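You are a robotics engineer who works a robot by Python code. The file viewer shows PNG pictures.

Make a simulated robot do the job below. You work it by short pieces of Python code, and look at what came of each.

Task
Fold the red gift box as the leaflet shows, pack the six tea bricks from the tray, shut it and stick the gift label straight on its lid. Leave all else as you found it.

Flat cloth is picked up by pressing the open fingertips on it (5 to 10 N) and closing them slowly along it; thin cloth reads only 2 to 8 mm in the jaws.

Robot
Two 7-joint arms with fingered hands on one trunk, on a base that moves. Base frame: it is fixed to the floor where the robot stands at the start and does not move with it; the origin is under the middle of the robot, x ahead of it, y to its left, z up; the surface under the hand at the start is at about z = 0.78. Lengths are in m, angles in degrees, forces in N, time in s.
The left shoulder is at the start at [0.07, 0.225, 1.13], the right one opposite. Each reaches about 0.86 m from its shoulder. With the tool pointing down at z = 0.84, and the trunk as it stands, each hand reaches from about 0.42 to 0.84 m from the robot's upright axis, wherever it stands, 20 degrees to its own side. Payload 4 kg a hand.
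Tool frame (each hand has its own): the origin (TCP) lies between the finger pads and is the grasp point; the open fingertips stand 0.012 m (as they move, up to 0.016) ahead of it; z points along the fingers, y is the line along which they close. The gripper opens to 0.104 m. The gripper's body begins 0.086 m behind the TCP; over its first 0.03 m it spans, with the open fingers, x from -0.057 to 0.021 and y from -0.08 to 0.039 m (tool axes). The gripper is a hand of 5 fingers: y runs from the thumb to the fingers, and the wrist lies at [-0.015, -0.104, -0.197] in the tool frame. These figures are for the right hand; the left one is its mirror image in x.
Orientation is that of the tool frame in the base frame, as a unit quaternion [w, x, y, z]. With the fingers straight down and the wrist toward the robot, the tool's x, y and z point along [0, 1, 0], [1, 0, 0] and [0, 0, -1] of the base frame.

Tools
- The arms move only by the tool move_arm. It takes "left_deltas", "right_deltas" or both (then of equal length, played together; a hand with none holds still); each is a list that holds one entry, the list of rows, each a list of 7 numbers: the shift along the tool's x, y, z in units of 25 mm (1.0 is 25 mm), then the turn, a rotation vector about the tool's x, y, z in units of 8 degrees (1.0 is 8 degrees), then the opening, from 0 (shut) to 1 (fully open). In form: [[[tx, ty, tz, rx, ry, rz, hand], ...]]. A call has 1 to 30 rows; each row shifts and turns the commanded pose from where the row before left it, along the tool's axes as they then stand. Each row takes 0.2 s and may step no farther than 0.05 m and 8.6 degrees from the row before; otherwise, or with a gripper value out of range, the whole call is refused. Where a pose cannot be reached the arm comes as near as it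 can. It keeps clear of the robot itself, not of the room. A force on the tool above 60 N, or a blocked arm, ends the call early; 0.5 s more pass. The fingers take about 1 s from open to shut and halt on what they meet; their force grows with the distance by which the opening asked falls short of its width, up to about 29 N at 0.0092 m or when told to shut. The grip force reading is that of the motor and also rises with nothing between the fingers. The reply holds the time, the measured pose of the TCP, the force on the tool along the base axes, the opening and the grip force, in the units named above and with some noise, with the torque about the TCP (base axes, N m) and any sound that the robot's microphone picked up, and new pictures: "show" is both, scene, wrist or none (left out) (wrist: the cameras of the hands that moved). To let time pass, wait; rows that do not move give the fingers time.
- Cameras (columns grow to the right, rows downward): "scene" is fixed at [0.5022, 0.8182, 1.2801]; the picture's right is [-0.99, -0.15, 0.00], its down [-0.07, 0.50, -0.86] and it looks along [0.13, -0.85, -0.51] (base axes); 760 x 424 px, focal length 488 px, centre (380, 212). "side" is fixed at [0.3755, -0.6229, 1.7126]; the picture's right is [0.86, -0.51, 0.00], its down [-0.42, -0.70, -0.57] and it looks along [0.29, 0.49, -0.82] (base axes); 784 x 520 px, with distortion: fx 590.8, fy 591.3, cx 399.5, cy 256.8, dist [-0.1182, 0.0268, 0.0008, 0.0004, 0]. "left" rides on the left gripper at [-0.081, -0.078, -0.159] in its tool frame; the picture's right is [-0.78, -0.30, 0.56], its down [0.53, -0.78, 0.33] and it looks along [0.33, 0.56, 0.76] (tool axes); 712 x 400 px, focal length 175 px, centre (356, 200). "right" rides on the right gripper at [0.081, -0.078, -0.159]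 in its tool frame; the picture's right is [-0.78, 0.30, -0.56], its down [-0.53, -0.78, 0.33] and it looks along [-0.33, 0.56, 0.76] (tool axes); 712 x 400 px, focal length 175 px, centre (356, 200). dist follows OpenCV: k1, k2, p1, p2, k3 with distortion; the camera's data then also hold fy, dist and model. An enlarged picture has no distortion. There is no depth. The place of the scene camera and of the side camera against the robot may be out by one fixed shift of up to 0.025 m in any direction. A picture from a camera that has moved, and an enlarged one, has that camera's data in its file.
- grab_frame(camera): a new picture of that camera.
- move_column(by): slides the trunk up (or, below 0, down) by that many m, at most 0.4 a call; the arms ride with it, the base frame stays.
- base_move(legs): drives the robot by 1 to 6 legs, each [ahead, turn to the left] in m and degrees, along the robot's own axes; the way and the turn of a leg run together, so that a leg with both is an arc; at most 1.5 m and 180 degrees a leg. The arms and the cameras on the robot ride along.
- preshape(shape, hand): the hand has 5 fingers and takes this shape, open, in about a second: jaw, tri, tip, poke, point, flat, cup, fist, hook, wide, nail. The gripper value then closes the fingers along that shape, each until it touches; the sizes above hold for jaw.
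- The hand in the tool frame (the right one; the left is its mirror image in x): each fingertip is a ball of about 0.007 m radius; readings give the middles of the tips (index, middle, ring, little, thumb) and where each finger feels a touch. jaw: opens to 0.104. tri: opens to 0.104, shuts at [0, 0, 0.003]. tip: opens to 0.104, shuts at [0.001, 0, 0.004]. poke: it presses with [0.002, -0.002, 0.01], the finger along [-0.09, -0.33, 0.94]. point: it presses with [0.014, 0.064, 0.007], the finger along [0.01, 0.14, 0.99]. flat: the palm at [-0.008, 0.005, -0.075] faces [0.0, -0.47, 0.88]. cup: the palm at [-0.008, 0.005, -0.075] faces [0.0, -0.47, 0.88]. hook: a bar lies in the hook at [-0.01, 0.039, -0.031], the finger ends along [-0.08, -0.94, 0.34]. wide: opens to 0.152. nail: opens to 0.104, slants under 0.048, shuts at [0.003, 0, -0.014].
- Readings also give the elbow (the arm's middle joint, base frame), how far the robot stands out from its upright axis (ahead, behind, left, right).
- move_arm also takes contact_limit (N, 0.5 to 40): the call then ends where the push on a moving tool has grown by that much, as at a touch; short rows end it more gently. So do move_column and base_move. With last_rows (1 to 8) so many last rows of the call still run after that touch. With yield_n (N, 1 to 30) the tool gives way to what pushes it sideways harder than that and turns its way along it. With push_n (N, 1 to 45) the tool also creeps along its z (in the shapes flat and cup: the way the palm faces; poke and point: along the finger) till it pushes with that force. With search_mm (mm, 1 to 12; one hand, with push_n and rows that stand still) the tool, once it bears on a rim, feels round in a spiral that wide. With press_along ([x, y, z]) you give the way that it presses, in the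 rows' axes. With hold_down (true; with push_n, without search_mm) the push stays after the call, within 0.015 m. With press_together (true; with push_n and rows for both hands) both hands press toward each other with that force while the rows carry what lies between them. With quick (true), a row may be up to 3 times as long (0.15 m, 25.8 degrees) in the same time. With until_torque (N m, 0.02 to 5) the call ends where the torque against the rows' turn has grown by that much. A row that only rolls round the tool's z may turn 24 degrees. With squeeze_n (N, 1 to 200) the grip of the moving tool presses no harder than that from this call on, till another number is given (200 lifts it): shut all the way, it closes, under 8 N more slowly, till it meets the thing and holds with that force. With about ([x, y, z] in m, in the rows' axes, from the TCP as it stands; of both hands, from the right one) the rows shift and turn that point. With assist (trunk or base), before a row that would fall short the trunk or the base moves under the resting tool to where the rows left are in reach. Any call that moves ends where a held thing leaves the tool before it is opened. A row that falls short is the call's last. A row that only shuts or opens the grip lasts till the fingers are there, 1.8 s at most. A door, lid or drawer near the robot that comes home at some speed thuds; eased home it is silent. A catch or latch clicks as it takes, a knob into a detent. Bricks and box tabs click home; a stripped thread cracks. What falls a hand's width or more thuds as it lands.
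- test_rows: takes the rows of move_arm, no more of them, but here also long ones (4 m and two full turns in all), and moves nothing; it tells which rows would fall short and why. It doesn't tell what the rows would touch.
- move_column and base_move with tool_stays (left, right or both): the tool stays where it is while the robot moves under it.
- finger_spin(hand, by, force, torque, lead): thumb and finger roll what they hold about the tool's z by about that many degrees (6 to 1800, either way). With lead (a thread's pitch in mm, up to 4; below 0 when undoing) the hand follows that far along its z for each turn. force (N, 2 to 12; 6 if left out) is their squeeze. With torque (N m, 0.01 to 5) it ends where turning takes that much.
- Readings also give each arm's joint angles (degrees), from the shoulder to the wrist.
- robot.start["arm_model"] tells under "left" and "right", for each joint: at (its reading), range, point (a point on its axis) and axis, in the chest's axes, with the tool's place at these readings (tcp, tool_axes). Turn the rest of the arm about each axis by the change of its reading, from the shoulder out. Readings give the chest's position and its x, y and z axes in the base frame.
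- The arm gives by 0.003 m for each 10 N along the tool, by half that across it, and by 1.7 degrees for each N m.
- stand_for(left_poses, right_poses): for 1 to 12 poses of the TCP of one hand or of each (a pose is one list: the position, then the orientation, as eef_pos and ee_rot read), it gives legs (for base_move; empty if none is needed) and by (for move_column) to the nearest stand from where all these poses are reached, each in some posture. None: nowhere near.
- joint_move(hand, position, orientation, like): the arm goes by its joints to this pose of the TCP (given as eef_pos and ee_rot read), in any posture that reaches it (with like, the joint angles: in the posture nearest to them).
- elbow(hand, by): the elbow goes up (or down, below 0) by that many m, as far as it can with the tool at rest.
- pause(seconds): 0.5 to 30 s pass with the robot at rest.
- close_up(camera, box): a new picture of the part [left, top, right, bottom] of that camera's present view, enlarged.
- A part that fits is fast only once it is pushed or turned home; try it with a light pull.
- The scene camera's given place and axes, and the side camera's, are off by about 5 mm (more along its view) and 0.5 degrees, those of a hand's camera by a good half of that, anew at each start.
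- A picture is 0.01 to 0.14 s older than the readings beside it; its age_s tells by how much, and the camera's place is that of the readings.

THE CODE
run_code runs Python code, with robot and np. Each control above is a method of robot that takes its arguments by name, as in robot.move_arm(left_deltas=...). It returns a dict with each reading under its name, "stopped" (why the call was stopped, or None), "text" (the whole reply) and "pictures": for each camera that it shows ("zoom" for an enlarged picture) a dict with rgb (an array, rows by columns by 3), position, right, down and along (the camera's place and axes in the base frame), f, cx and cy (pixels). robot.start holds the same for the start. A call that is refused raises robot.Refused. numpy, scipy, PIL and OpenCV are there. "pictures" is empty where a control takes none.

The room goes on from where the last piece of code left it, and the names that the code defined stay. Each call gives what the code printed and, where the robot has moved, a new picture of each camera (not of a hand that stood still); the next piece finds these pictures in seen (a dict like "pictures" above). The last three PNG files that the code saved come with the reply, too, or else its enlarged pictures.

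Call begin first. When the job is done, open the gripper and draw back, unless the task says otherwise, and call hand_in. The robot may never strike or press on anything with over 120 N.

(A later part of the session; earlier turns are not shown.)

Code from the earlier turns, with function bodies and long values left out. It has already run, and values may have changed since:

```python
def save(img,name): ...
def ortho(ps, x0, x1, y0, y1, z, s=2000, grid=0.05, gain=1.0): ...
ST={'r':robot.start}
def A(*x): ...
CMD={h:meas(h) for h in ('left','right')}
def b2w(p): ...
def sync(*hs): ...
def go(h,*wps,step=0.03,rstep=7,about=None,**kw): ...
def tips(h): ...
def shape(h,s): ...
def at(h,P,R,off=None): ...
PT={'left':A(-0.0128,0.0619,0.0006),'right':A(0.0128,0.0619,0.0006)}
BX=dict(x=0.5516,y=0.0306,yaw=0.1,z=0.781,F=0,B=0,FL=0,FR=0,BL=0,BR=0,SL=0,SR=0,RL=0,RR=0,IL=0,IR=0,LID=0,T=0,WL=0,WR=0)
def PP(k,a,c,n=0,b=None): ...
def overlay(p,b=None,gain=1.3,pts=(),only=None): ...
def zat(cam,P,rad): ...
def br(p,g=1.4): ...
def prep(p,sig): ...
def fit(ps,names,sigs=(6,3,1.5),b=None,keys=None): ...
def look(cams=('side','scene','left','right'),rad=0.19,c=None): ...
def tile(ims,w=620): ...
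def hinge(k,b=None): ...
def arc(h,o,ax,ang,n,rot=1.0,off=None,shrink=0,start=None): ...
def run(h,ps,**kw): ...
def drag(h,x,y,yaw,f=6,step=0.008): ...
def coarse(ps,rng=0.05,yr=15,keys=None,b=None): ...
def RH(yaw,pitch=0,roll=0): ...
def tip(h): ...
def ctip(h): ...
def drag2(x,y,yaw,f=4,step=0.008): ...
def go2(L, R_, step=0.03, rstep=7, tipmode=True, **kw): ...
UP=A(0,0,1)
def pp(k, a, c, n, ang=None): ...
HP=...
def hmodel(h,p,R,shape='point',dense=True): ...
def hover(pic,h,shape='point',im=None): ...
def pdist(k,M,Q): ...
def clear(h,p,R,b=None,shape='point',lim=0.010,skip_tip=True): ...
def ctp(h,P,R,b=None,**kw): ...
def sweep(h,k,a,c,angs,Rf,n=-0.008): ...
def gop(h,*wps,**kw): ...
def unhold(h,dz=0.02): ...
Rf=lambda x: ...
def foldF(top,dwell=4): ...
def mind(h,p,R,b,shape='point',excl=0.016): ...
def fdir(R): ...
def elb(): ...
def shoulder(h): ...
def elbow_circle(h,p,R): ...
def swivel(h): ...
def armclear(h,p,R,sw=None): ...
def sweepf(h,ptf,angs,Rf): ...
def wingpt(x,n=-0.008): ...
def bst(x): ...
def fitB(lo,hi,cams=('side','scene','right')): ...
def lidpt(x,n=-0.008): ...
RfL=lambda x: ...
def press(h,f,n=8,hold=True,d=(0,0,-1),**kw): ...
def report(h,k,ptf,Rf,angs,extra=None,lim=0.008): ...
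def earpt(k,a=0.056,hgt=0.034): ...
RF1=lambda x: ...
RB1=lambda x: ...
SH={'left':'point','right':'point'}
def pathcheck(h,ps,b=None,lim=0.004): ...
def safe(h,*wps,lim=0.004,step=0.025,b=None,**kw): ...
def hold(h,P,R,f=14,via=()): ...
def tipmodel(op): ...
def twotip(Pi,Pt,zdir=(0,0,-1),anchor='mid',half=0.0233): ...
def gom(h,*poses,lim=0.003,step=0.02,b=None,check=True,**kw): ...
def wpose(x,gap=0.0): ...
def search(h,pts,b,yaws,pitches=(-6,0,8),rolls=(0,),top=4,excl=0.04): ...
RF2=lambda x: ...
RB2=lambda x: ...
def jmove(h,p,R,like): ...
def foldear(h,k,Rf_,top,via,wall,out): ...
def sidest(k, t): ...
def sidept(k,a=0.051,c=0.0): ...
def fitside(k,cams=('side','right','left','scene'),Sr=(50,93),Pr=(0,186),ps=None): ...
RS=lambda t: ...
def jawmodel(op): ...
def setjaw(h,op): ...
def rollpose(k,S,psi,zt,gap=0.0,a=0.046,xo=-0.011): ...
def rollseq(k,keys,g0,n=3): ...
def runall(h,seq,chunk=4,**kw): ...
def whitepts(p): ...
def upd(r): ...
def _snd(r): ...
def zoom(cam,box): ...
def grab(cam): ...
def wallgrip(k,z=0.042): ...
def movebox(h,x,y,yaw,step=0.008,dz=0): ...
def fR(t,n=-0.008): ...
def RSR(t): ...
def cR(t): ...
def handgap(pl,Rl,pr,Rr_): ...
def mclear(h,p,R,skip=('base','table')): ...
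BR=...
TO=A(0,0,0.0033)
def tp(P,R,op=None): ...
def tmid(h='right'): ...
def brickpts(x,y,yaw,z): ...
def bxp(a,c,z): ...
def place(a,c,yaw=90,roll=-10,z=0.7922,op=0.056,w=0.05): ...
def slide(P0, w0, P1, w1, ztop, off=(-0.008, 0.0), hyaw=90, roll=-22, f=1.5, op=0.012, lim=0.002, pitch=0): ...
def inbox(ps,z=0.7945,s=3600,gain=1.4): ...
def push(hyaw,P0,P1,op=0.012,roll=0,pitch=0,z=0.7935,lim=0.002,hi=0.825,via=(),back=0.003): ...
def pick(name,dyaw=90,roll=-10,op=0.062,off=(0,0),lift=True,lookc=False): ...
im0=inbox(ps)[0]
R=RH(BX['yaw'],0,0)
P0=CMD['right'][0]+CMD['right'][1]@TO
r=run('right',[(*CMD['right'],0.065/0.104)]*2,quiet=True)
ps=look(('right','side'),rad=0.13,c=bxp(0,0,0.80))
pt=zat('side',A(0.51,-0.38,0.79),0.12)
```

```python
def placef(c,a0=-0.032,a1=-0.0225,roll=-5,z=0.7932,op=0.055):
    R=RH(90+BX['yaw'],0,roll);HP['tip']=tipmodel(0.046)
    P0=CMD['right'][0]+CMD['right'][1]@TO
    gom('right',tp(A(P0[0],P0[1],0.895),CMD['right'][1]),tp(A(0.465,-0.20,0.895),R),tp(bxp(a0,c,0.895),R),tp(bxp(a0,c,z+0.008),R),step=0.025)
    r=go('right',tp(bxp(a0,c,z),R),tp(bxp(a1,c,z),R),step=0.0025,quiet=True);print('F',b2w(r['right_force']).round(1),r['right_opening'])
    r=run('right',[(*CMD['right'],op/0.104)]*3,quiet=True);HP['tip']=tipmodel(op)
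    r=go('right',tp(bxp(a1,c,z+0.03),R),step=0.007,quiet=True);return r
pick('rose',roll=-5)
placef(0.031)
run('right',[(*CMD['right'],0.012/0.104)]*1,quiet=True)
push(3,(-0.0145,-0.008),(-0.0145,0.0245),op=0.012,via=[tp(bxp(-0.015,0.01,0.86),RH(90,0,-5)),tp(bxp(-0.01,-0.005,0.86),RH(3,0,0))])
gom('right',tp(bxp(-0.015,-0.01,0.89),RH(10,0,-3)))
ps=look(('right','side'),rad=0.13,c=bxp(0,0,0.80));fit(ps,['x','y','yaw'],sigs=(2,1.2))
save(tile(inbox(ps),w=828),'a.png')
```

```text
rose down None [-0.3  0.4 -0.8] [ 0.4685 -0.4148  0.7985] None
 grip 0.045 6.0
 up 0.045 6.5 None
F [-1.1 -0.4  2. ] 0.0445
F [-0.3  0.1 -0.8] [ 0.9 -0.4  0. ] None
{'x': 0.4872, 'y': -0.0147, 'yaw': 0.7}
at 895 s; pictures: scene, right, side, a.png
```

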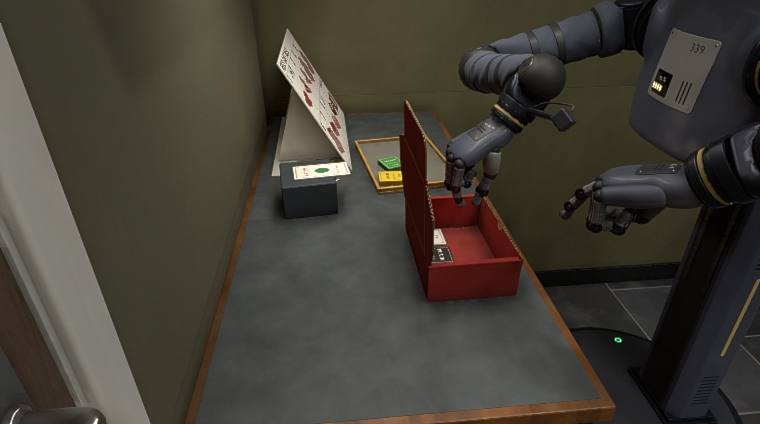

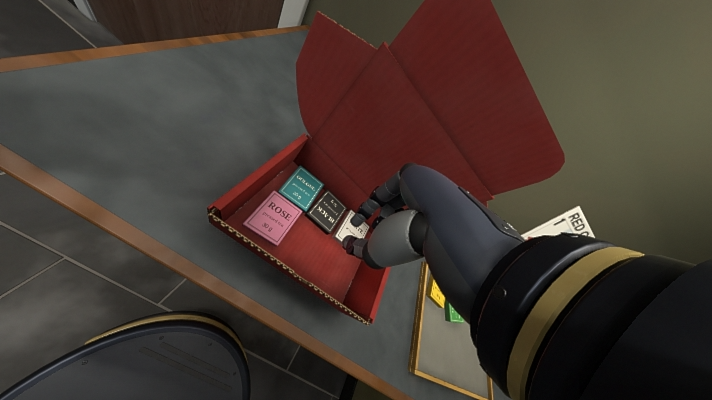

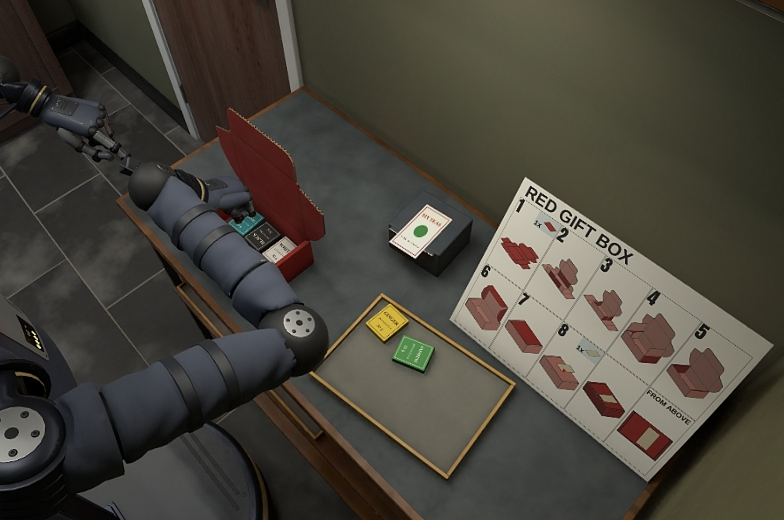

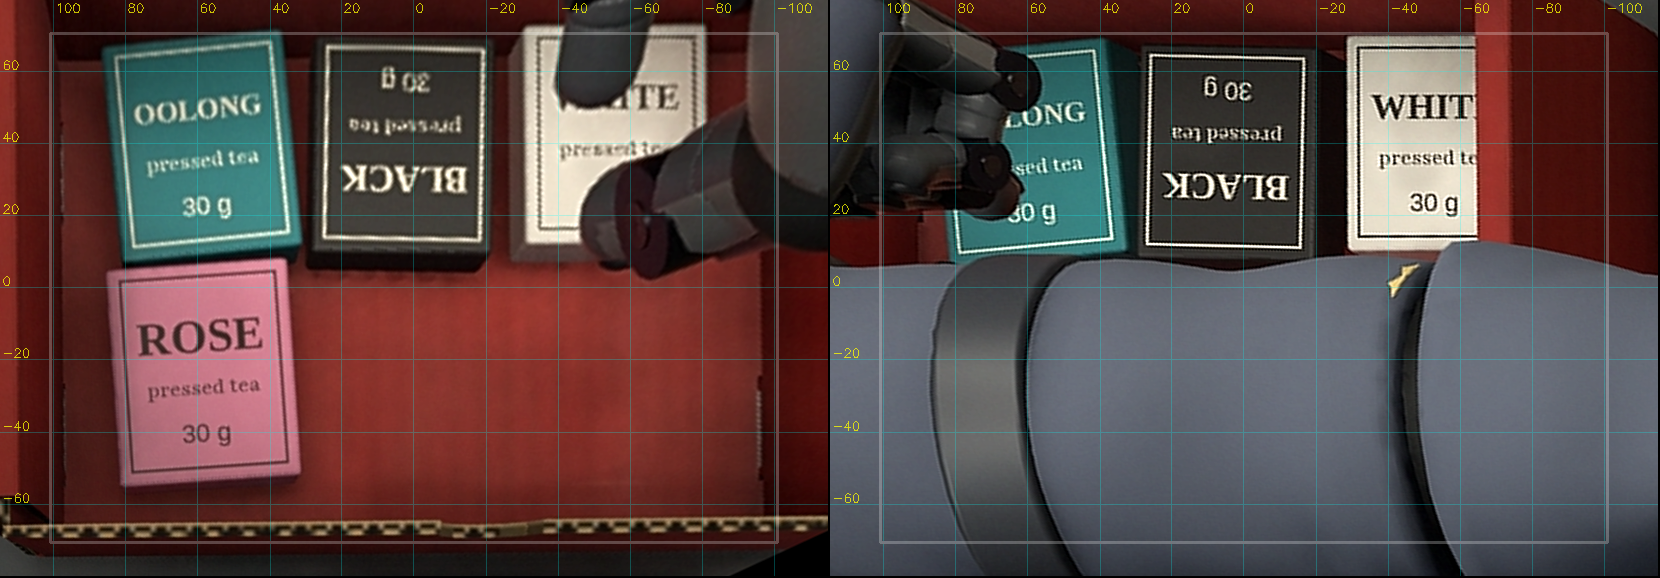

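```python
BX['yaw']=1.2
gom('right',tp(bxp(-0.015,-0.05,0.895),RH(20,0,-5)))
pick('jasmine',roll=-5)
placef(-0.030)
run('right',[(*CMD['right'],0.012/0.104)]*1,quiet=True)
push(-3,(-0.0145,0.011),(-0.0145,-0.0262),op=0.012,via=[tp(bxp(-0.015,-0.015,0.86),RH(90,0,-5)),tp(bxp(-0.01,0.005,0.86),RH(0,0,0))])
gom('right',tp(bxp(-0.015,0.03,0.89),RH(10,0,-3)))
ps=look(('right','side'),rad=0.13,c=bxp(0,0,0.80));fit(ps,['x','y','yaw'],sigs=(2,1.2))
save(tile(inbox(ps),w=828),'a.png')
```

```text
jasmine down None [0.2 0.1 0.1] [ 0.5553 -0.3984  0.7988] None
 grip 0.0457 5.6
 up 0.0455 5.5 None
F [-0.8  0.3  0.4] 0.0455
F [ 0.4 -0.2 -0.6] [ 0.2  0.5 -0.1] None
{'x': 0.4886, 'y': -0.0155, 'yaw': 1.0}
at 929 s; pictures: scene, right, side, a.png
```

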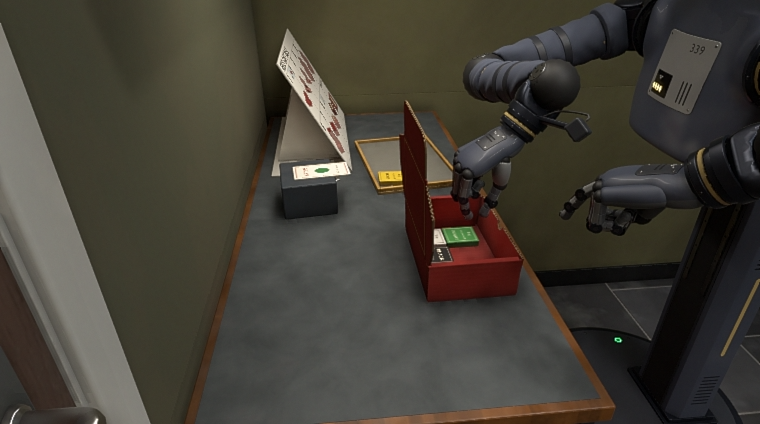

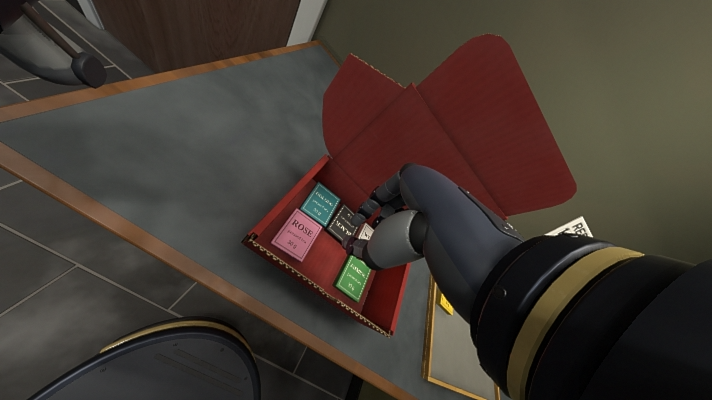

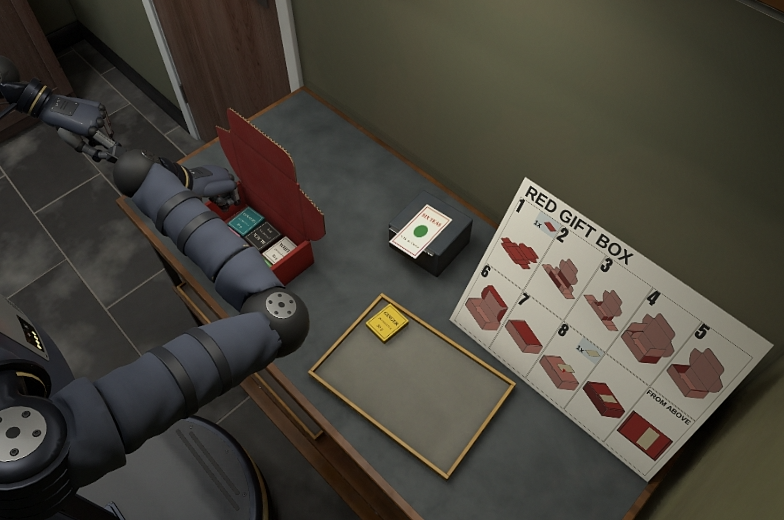

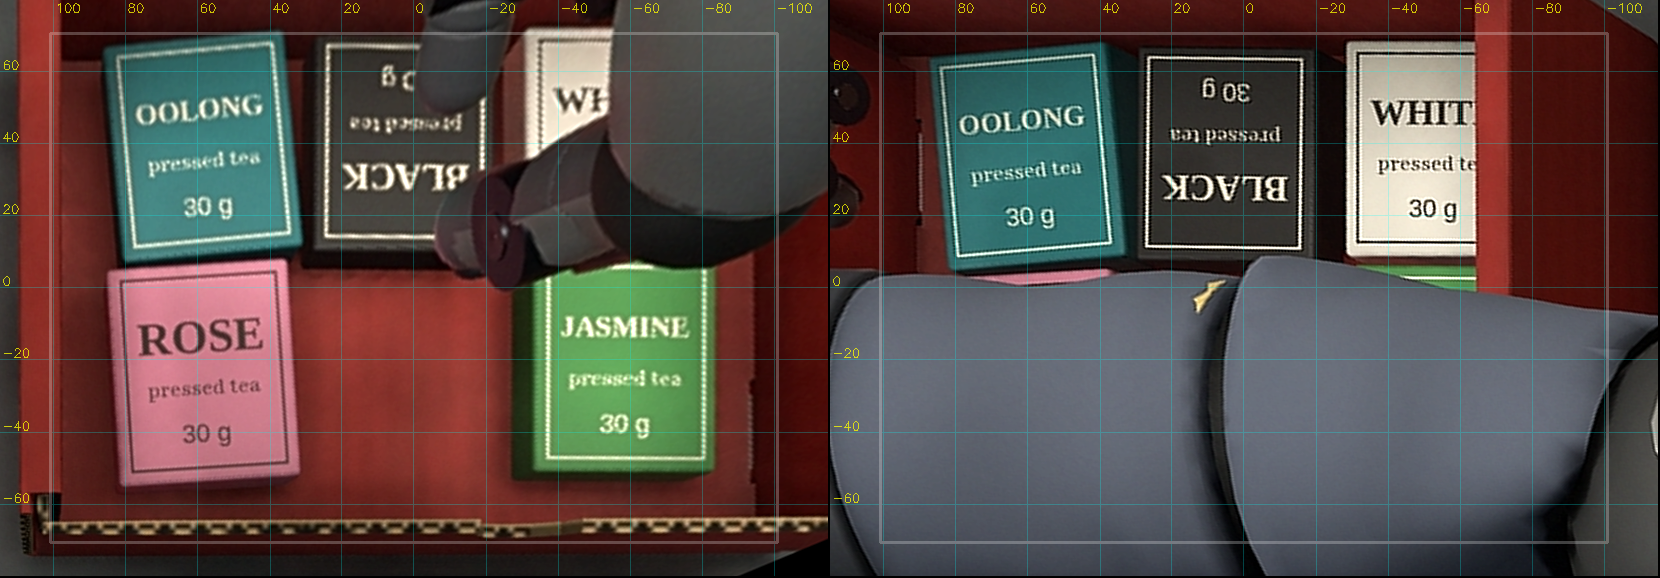

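```python
R=RH(88,0,-5);HP['tip']=tipmodel(0.060)
P=A(0.583,-0.3292,0)
gom('right',tp(bxp(-0.015,-0.03,0.895),RH(50,0,-5)),tp(A(0.475,-0.22,0.895),RH(80,0,-5),0.060),tp(P+0.87*UP,R,0.060),tp(P+0.814*UP,R,0.060),step=0.028)
print(tips('right')[[0,4]].round(4))
ps=look(('right','left','scene'),rad=0.05,c=A(0.575,-0.305,0.80))
T=tips('right')
save(tile([overlay(p,pts=[T[0],A(T[0][0],T[0][1],0.8005),A(T[0][0],T[0][1],0.7885)]+brickpts(*BR['ginger'],0.8005),only=['base']) for p in ps],w=780),'a.png')
```

```text
[[ 0.5831 -0.2918  0.8136]
 [ 0.5804 -0.3651  0.8147]]
at 933 s; pictures: scene, right, side, a.png
```

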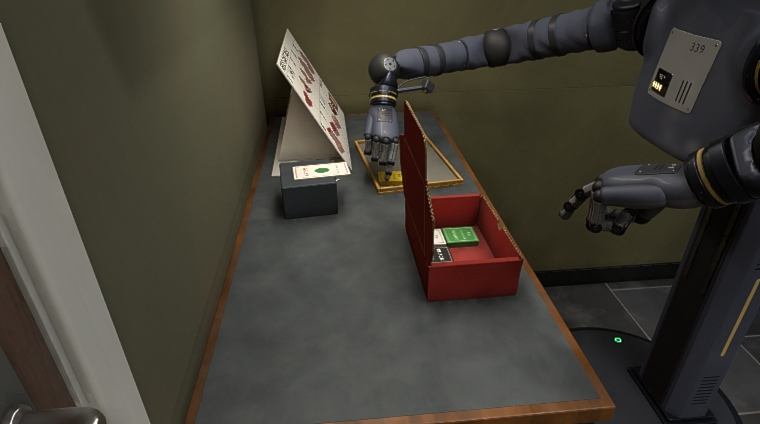

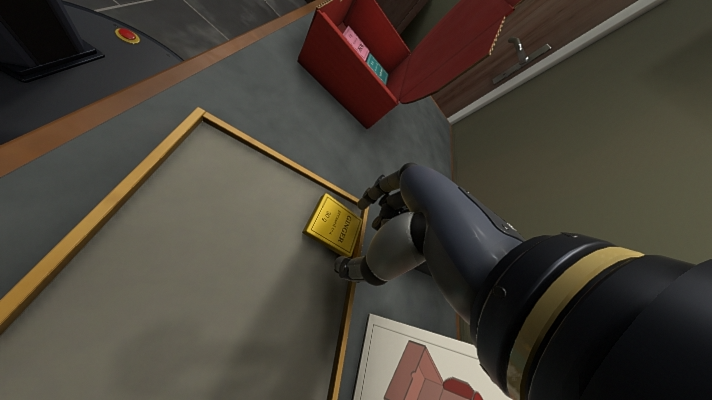

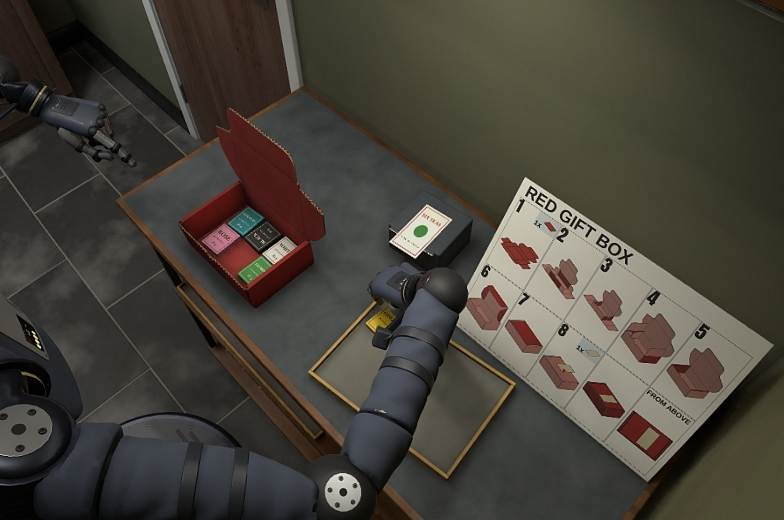

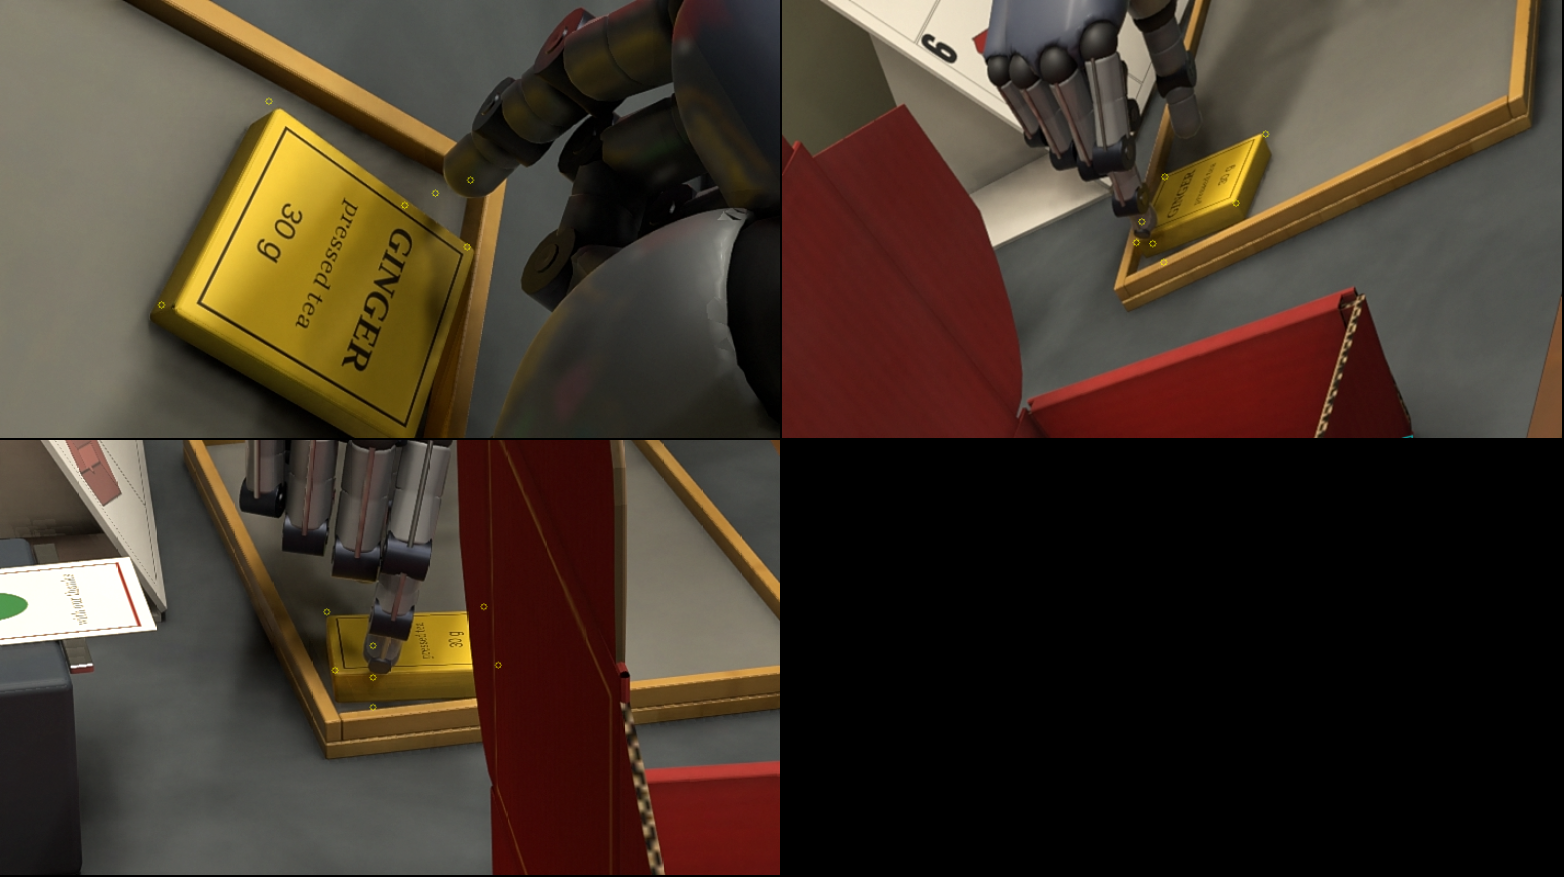

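```python
r=go('right',tp(P+A(0,-0.0005,0.7985),R),step=0.002,quiet=True,contact_limit=3)
print(r['stopped'],b2w(r['right_force']).round(1),tmid().round(4),r.get('right_touch'))
if not r['stopped']:
    r=run('right',[tp(P+A(0,0.0025*i,0.7985),R,o) for i,o in ((1,0.055),(2,0.050),(2,0.0),(2,0),(2,0),(2,0))],quiet=True,squeeze_n=6)
    print(r['right_opening'],r['right_grip_force'])
    r=go('right',tp(P+A(-0.035,-0.035,0.7988),R),step=0.005,quiet=True);print(r['stopped'],r['right_opening'],b2w(r['right_force']).round(1))
    run('right',[(*CMD['right'],0.062/0.104)]*3,quiet=True)
    go('right',(CMD['right'][0]+A(-0.01,0,0.03),R),step=0.008,quiet=True)
pr=zat('right',A(0.53,-0.36,0.80),0.07)
save(ortho([pr],0.47,0.61,-0.44,-0.27,0.8005,s=4000,grid=0.02,gain=1.3),'a.png')
```

```text
None [0.6 1.2 0.3] [ 0.5805 -0.3303  0.7995] None
0.046 5.9
None 0.046 [-0.3 -0.1 -0.4]
at 943 s; pictures: scene, right, side, a.png
```

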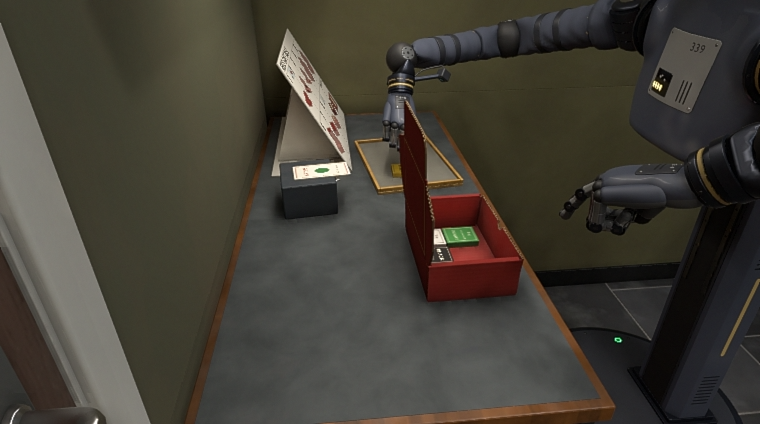

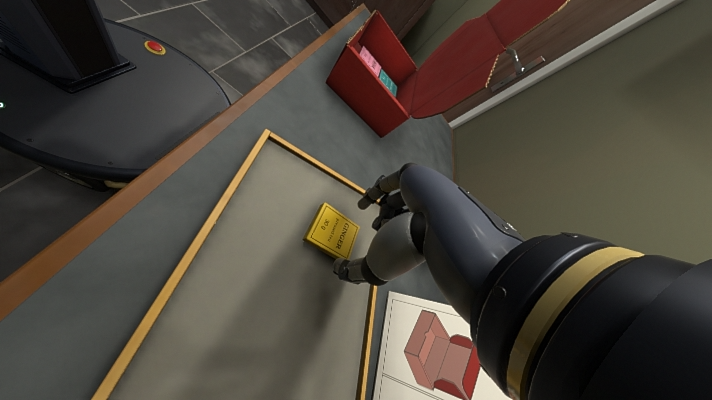

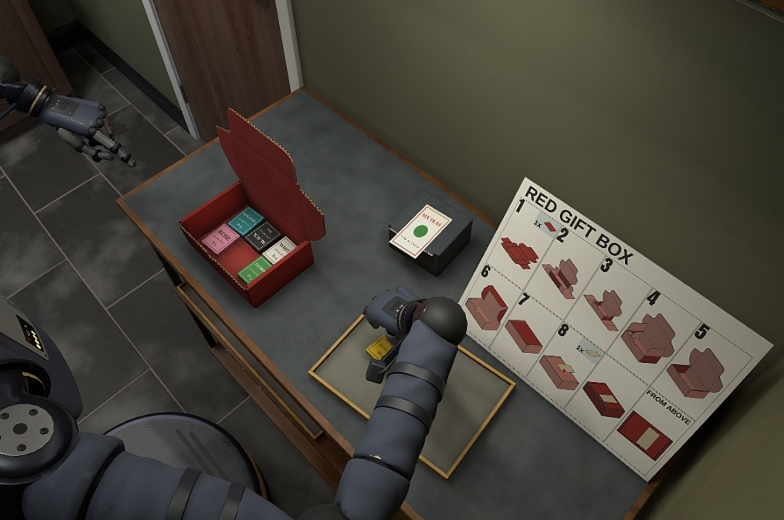

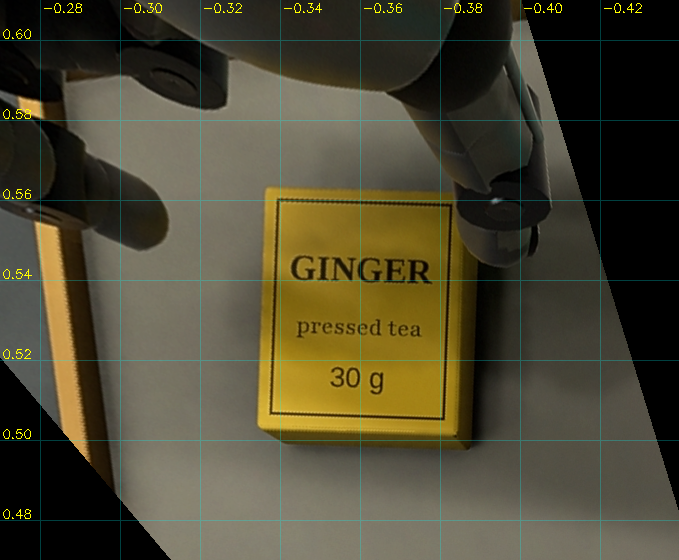

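```python
BR['ginger']=[0.5315,-0.360,-1.8]
pick('ginger',roll=-5)
R=RH(90+BX['yaw'],0,-5);HP['tip']=tipmodel(0.046)
P0=CMD['right'][0]+CMD['right'][1]@TO
gom('right',tp(A(P0[0],P0[1],0.895),CMD['right'][1]),tp(A(0.465,-0.20,0.895),R),tp(bxp(-0.025,-0.0005,0.895),R),tp(bxp(-0.025,-0.0005,0.808),R),step=0.025)
ps=look(('right',),rad=0.10,c=bxp(-0.01,0,0.80))
save(tile([inbox(ps)[0],inbox(ps,z=0.8105)[0],br(ps[0])],w=828),'a.png')
```

```text
ginger down None [ 0.3 -0.2  0.7] [ 0.5301 -0.3615  0.7986] None
 grip 0.045 6.5
 up 0.045 5.8 None
at 954 s; pictures: scene, right, side, a.png
```

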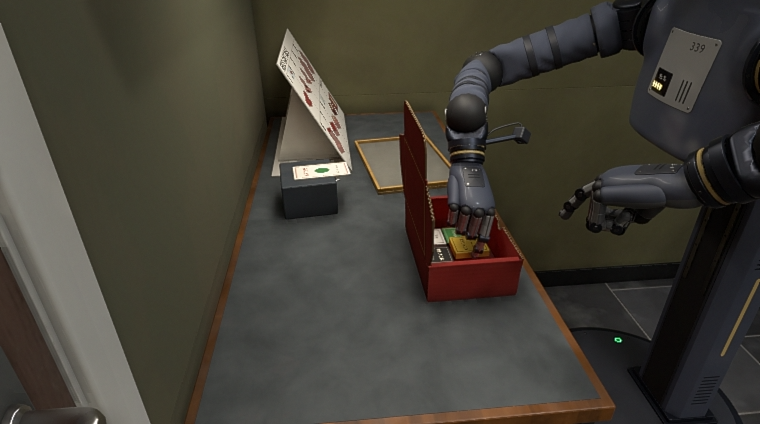

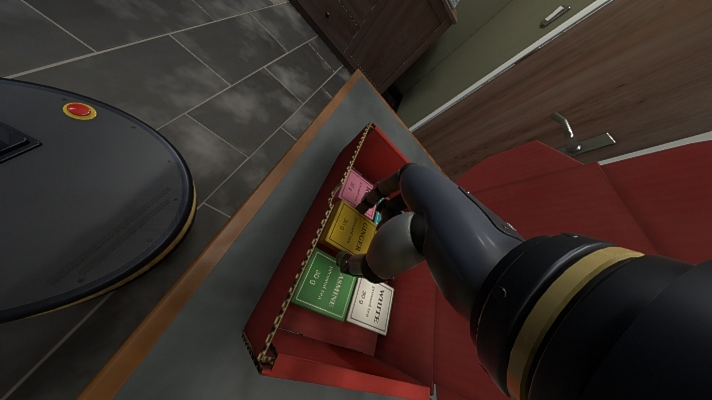

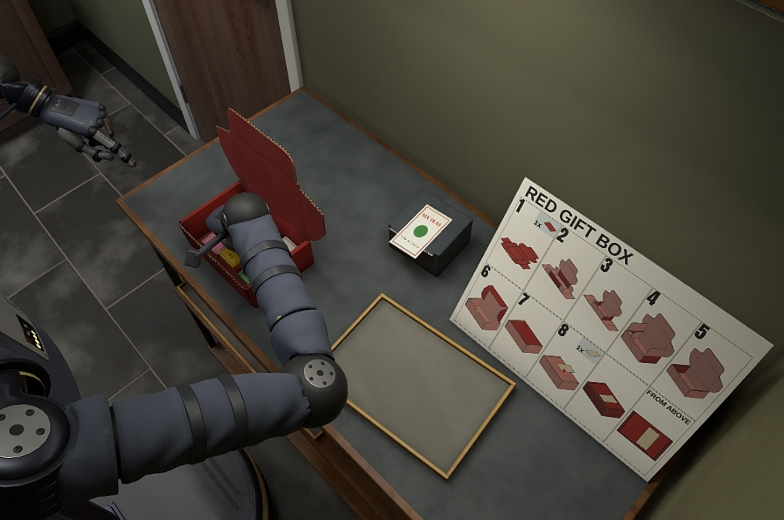

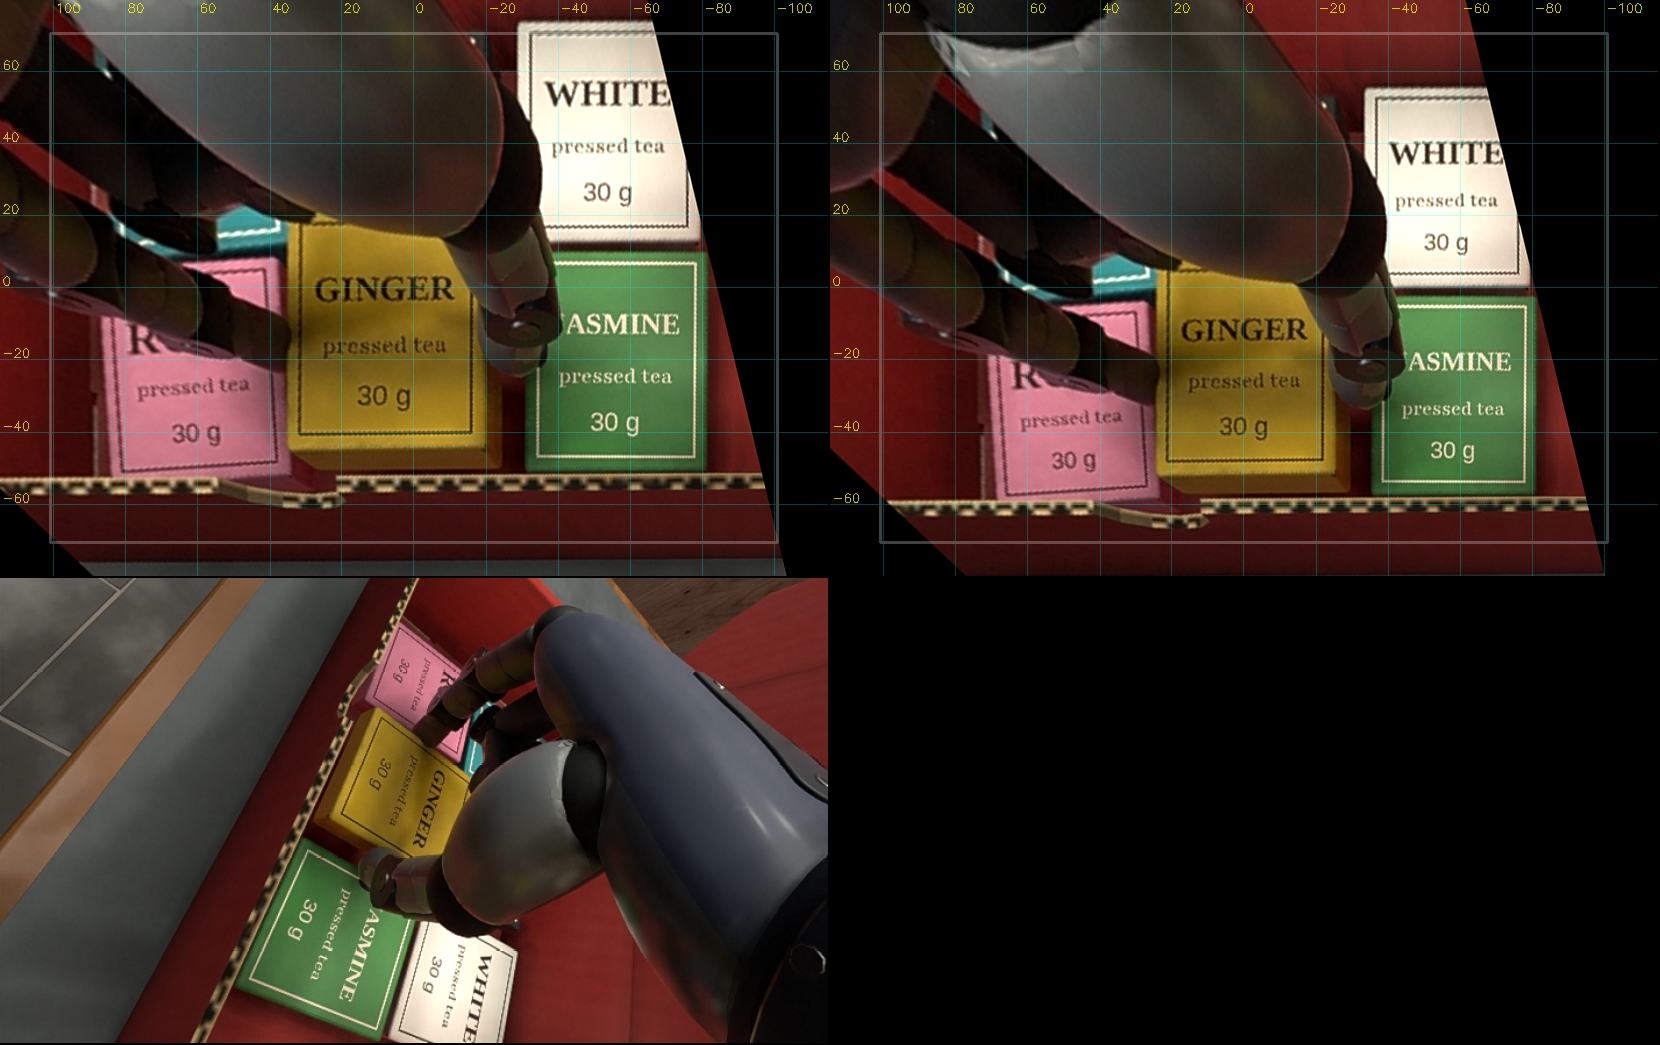

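```python
r=go('right',tp(bxp(-0.025,0.0005,0.801),R),step=0.001,quiet=True,contact_limit=1.5)
print(r['stopped'],tmid().round(4),b2w(r['right_force']).round(1),r.get('right_touch'))
r=run('right',[(*CMD['right'],0.055/0.104)]*4,quiet=True);HP['tip']=tipmodel(0.055)
go('right',tp(bxp(-0.025,0,0.835),R),step=0.007,quiet=True)
gom('right',tp(bxp(-0.02,0.0,0.895),R),tp(A(0.45,-0.26,0.90),RH(50,0,-6),0.02))
ps=look(('right','side','scene'),rad=0.13,c=bxp(0,0,0.80));fit(ps,['x','y','yaw','F','B','LID','WL','WR','T'],sigs=(2,1.2))
save(tile(inbox(ps[:2])+[br(p) for p in ps[:2]],w=828),'a.png')
```

```text
new keys {'stopped in row 8 (right hand)': "the force on the tool changed by as much as was asked; the commanded pose now lies on the row's line, as far along as the tool got"}
t=956.2 stopped=stopped in row 8 (right hand): the force on the tool changed by as much as was asked; the commanded pose now lies on the row's line, as far along as the tool got
  r p=[ 0.4637 -0.0165  0.8076] err=[ 0.4 -1.   3.3] 0.1deg F=[-0.1  0.4  0.3] op=0.0449 gf=5.8
  | right_touch: [[0.0006, 0.0239, 0.0041], -, -, -, [0.0014, -0.027, 0.0039]]
  | right joints allow a turn about the tool's z of: [180.0, -150.0]
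  | stops so far: 1
  | stopped in row 8 (right hand): the force on the tool changed by as much as was asked; the commanded pose now lies on the row's line, as far along as the tool got
stopped in row 8 (right hand): the force on the tool changed by as much as was asked; the commanded pose now lies on the row's line, as far along as the tool got [ 0.4634 -0.0182  0.8042] [-0.1  0.4  0.3] [[0.0006, 0.0239, 0.0041], None, None, None, [0.0014, -0.027, 0.0039]]
{'x': 0.4885, 'y': -0.015, 'yaw': 1.3, 'F': 86.4, 'B': 87.9, 'LID': -0.8, 'WL': -3.9, 'WR': 0.9, 'T': 1.5}
at 963 s; pictures: scene, right, side, a.png
```

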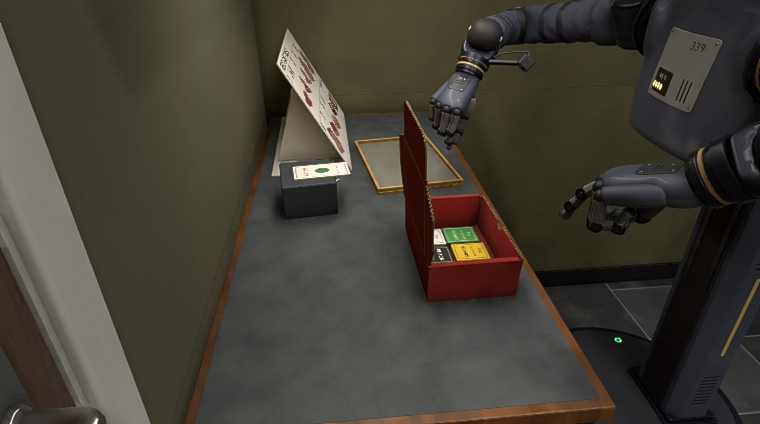

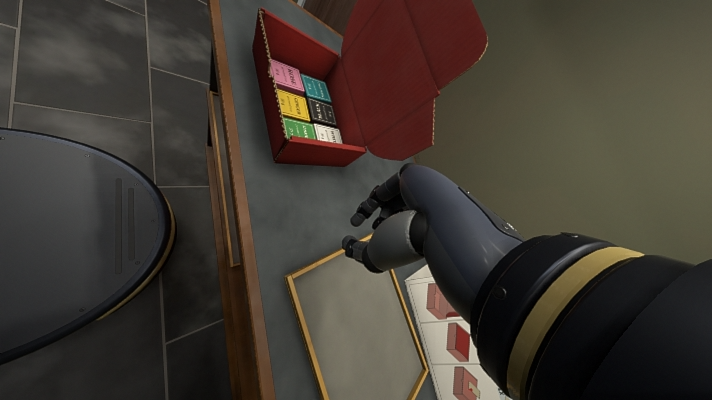

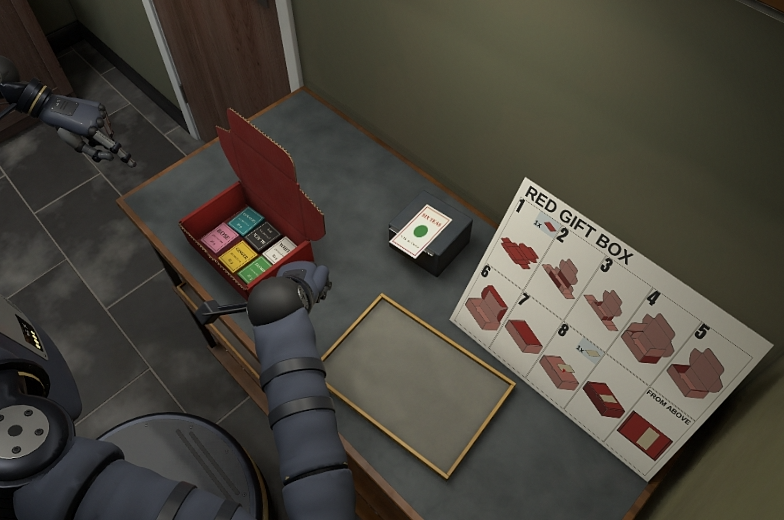

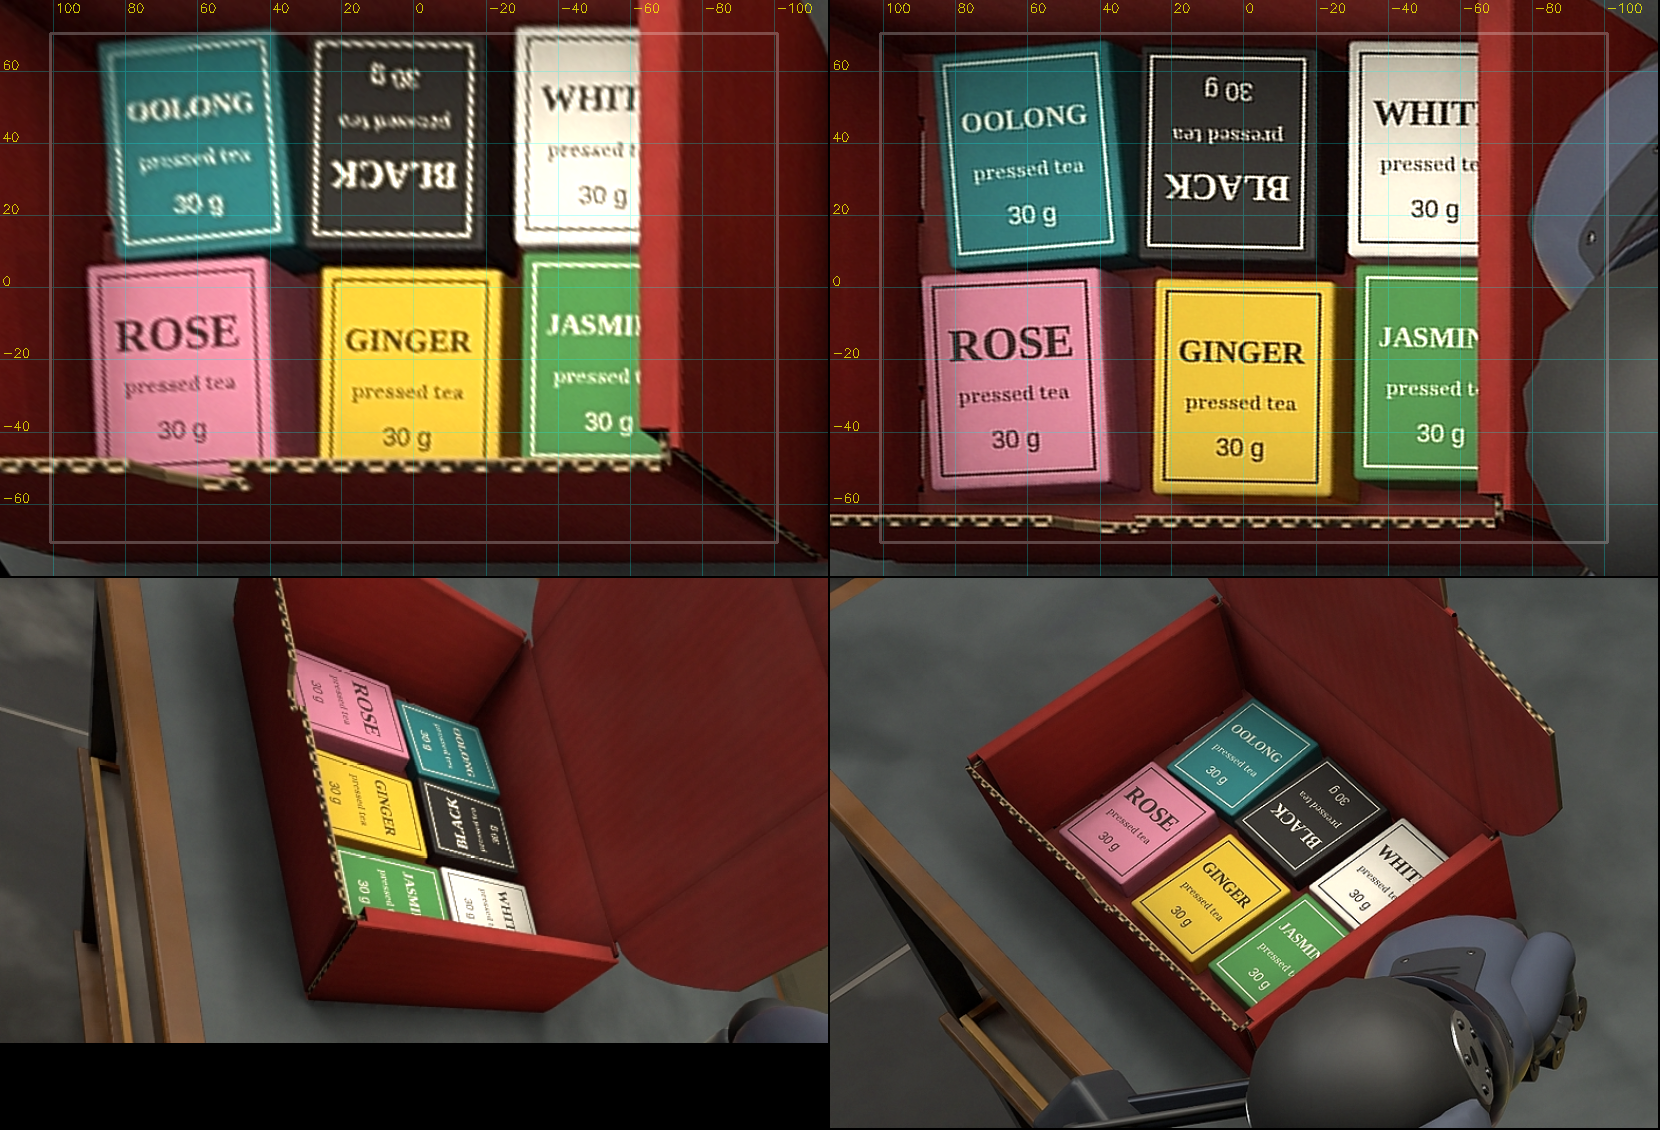

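```python
sync('left');print(ST['r']['left_joint angles'])
safe('left',(A(0.37,0.31,0.97),RH(-70,5)));elb();print(ST['r']['left_joint angles'])
if b2w(ST['r']['left_elbow'])[2]>1.16:
    R=RH(-70,10);jmove('left',at('left',A(0.37,0.31,0.96),R,PT['left']),R,[40,45,-25,105,70,-85,0])
shape('right','point');SH['right']='point';sync('right')
def wpt(k,a=0.045,c=0.062,lid=None):
    s=-1 if k=='WL' else 1
    def f(x,n=-0.008):
        l=BX['LID']+(np.interp(x,[0,40,90],[0,12,0]) if lid is None else lid(x))
        return PP(k,a,s*c,n,{**BX,k:x,'LID':l})
    return f
def wst(k,x): return {**BX,k:max(x,BX[k]),'LID':BX['LID']+np.interp(x,[0,40,90],[0,12,0])}
for h,k,s in (('right','WR',1),('left','WL',-1)):
    Rf=lambda x:RH(s*np.interp(x,[0,30,113],[92,88,70]),np.interp(x,[0,113],[35,40]))
    for x in (-15,0,20,40,60,90,113):
        P=wpt(k)(x);R=Rf(x);print(h,x,P.round(3),ctp(h,P,R,wst(k,x),lim=0.008),armclear(h,at(h,P,R,PT[h]),R))
def search2(h,pts,b,yaws,pitches,z=0.0225):
    for a,c in pts:
        best=sorted([(round(mind(h,at(h,PP('base',a,c,z,b),RH(y_,p_),PT[h]),RH(y_,p_),b,excl=0.04)*1000,1),y_,p_) for y_ in yaws for p_ in pitches],reverse=True)
        print(h,a,c,[tuple(map(float,x)) for x in best[:4]])
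search2('left',[(-0.025,0.0),(-0.025,0.01)],{**BX,'WR':113,'LID':10},[-85,-75,-65,-55],[-7,0])
search2('right',[(-0.025,0.0),(-0.035,0.0),(-0.025,0.01),(-0.015,0.0)],{**BX,'WR':92,'WL':113,'LID':10},[85,75,65,55,45,35],[-12,-7,0])
```

```text
[34.7, 110.4, -45.1, 131.6, 129.3, -31.9, -43.6]
elbows [0.025 0.458 1.193] [ 0.215 -0.599  1.071]
[45.2, 104.7, -52.3, 99.0, 141.3, -72.6, -81.8]
t=968.1 stopped=None
  l p=[0.3595 0.3706 0.9503] err=[0. 0. 0.] 0.0deg F=[-0.3 -0.2 -0.2] op=0.0959 gf=0.1
  | stops so far: 1
[-13.4, 64.1, 39.2, 97.0, 112.5, -100.0, -65.1]
elbows [0.054 0.438 1.003] [ 0.218 -0.603  1.079]
right -15 [ 0.588 -0.152  0.911] {} {'elbow': array([ 0.331, -0.48 ,  1.039]), 'table': 0.152, 'reach': 0.59}
right 0 [ 0.577 -0.155  0.911] {'WR:idx': -0.8} {'elbow': array([ 0.323, -0.493,  1.037]), 'table': 0.153, 'reach': 0.58}
right 20 [ 0.555 -0.156  0.911] {'WR:idx': 1.3} {'elbow': array([ 0.298, -0.522,  1.031]), 'table': 0.149, 'reach': 0.549}
right 40 [ 0.533 -0.151  0.907] {'WR:idx': 3.2} {'elbow': array([ 0.273, -0.544,  1.024]), 'table': 0.141, 'reach': 0.517}
right 60 [ 0.526 -0.141  0.909] {'WR:idx': 3.9} {'elbow': array([ 0.257, -0.555,  1.021]), 'table': 0.139, 'reach': 0.492}
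right 90 [ 0.523 -0.12   0.914] {'WR:idx': 5.0} {'elbow': array([ 0.246, -0.562,  1.018]), 'table': 0.138, 'reach': 0.459}
right 113 [ 0.523 -0.101  0.914] {'WR:idx': 5.4} {'elbow': array([ 0.244, -0.562,  1.014]), 'table': 0.134, 'reach': 0.439}
left -15 [0.582 0.126 0.911] {'WL:idx': 6.3} {'elbow': array([0.317, 0.309, 1.014]), 'table': 0.164, 'reach': 0.623}
left 0 [0.57  0.129 0.911] {'WL:idx': -1.1} {'elbow': array([0.303, 0.322, 1.005]), 'table': 0.164, 'reach': 0.614}
left 20 [0.548 0.129 0.911] {'WL:idx': 1.6} {'elbow': array([0.265, 0.347, 0.982]), 'table': 0.151, 'reach': 0.587}
left 40 [0.527 0.123 0.907] {'WL:idx': 3.4} {'elbow': array([0.227, 0.363, 0.962]), 'table': 0.141, 'reach': 0.556}
left 60 [0.52  0.113 0.909] {'WL:idx': 4.1} {'elbow': array([0.201, 0.371, 0.95 ]), 'table': 0.135, 'reach': 0.53}
left 90 [0.518 0.091 0.914] {'WL:idx': 5.0} {'elbow': array([0.172, 0.375, 0.937]), 'table': 0.129, 'reach': 0.495}
left 113 [0.519 0.073 0.914] {'WL:idx': 5.4} {'elbow': array([0.154, 0.374, 0.928]), 'table': 0.121, 'reach': 0.47}
left -0.025 0.0 [(20.6, -75.0, -7.0), (20.3, -85.0, -7.0), (10.6, -65.0, -7.0), (10.6, -75.0, 0.0)]
left -0.025 0.01 [(14.1, -75.0, -7.0), (13.7, -85.0, -7.0), (9.2, -65.0, -7.0), (3.5, -75.0, 0.0)]
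right -0.025 0.0 [(3.8, 55.0, -12.0), (-0.5, 55.0, -7.0), (-0.8, 65.0, 0.0), (-1.1, 65.0, -7.0)]
right -0.035 0.0 [(1.8, 65.0, -12.0), (-1.5, 65.0, -7.0), (-4.0, 75.0, -12.0), (-4.4, 75.0, 0.0)]
right -0.025 0.01 [(4.8, 65.0, -12.0), (3.8, 55.0, -12.0), (3.7, 65.0, -7.0), (2.6, 65.0, 0.0)]
right -0.015 0.0 [(6.8, 45.0, -12.0), (2.2, 55.0, -7.0), (2.2, 55.0, -12.0), (1.7, 35.0, -12.0)]
at 970 s; pictures: scene, right, left, side
```

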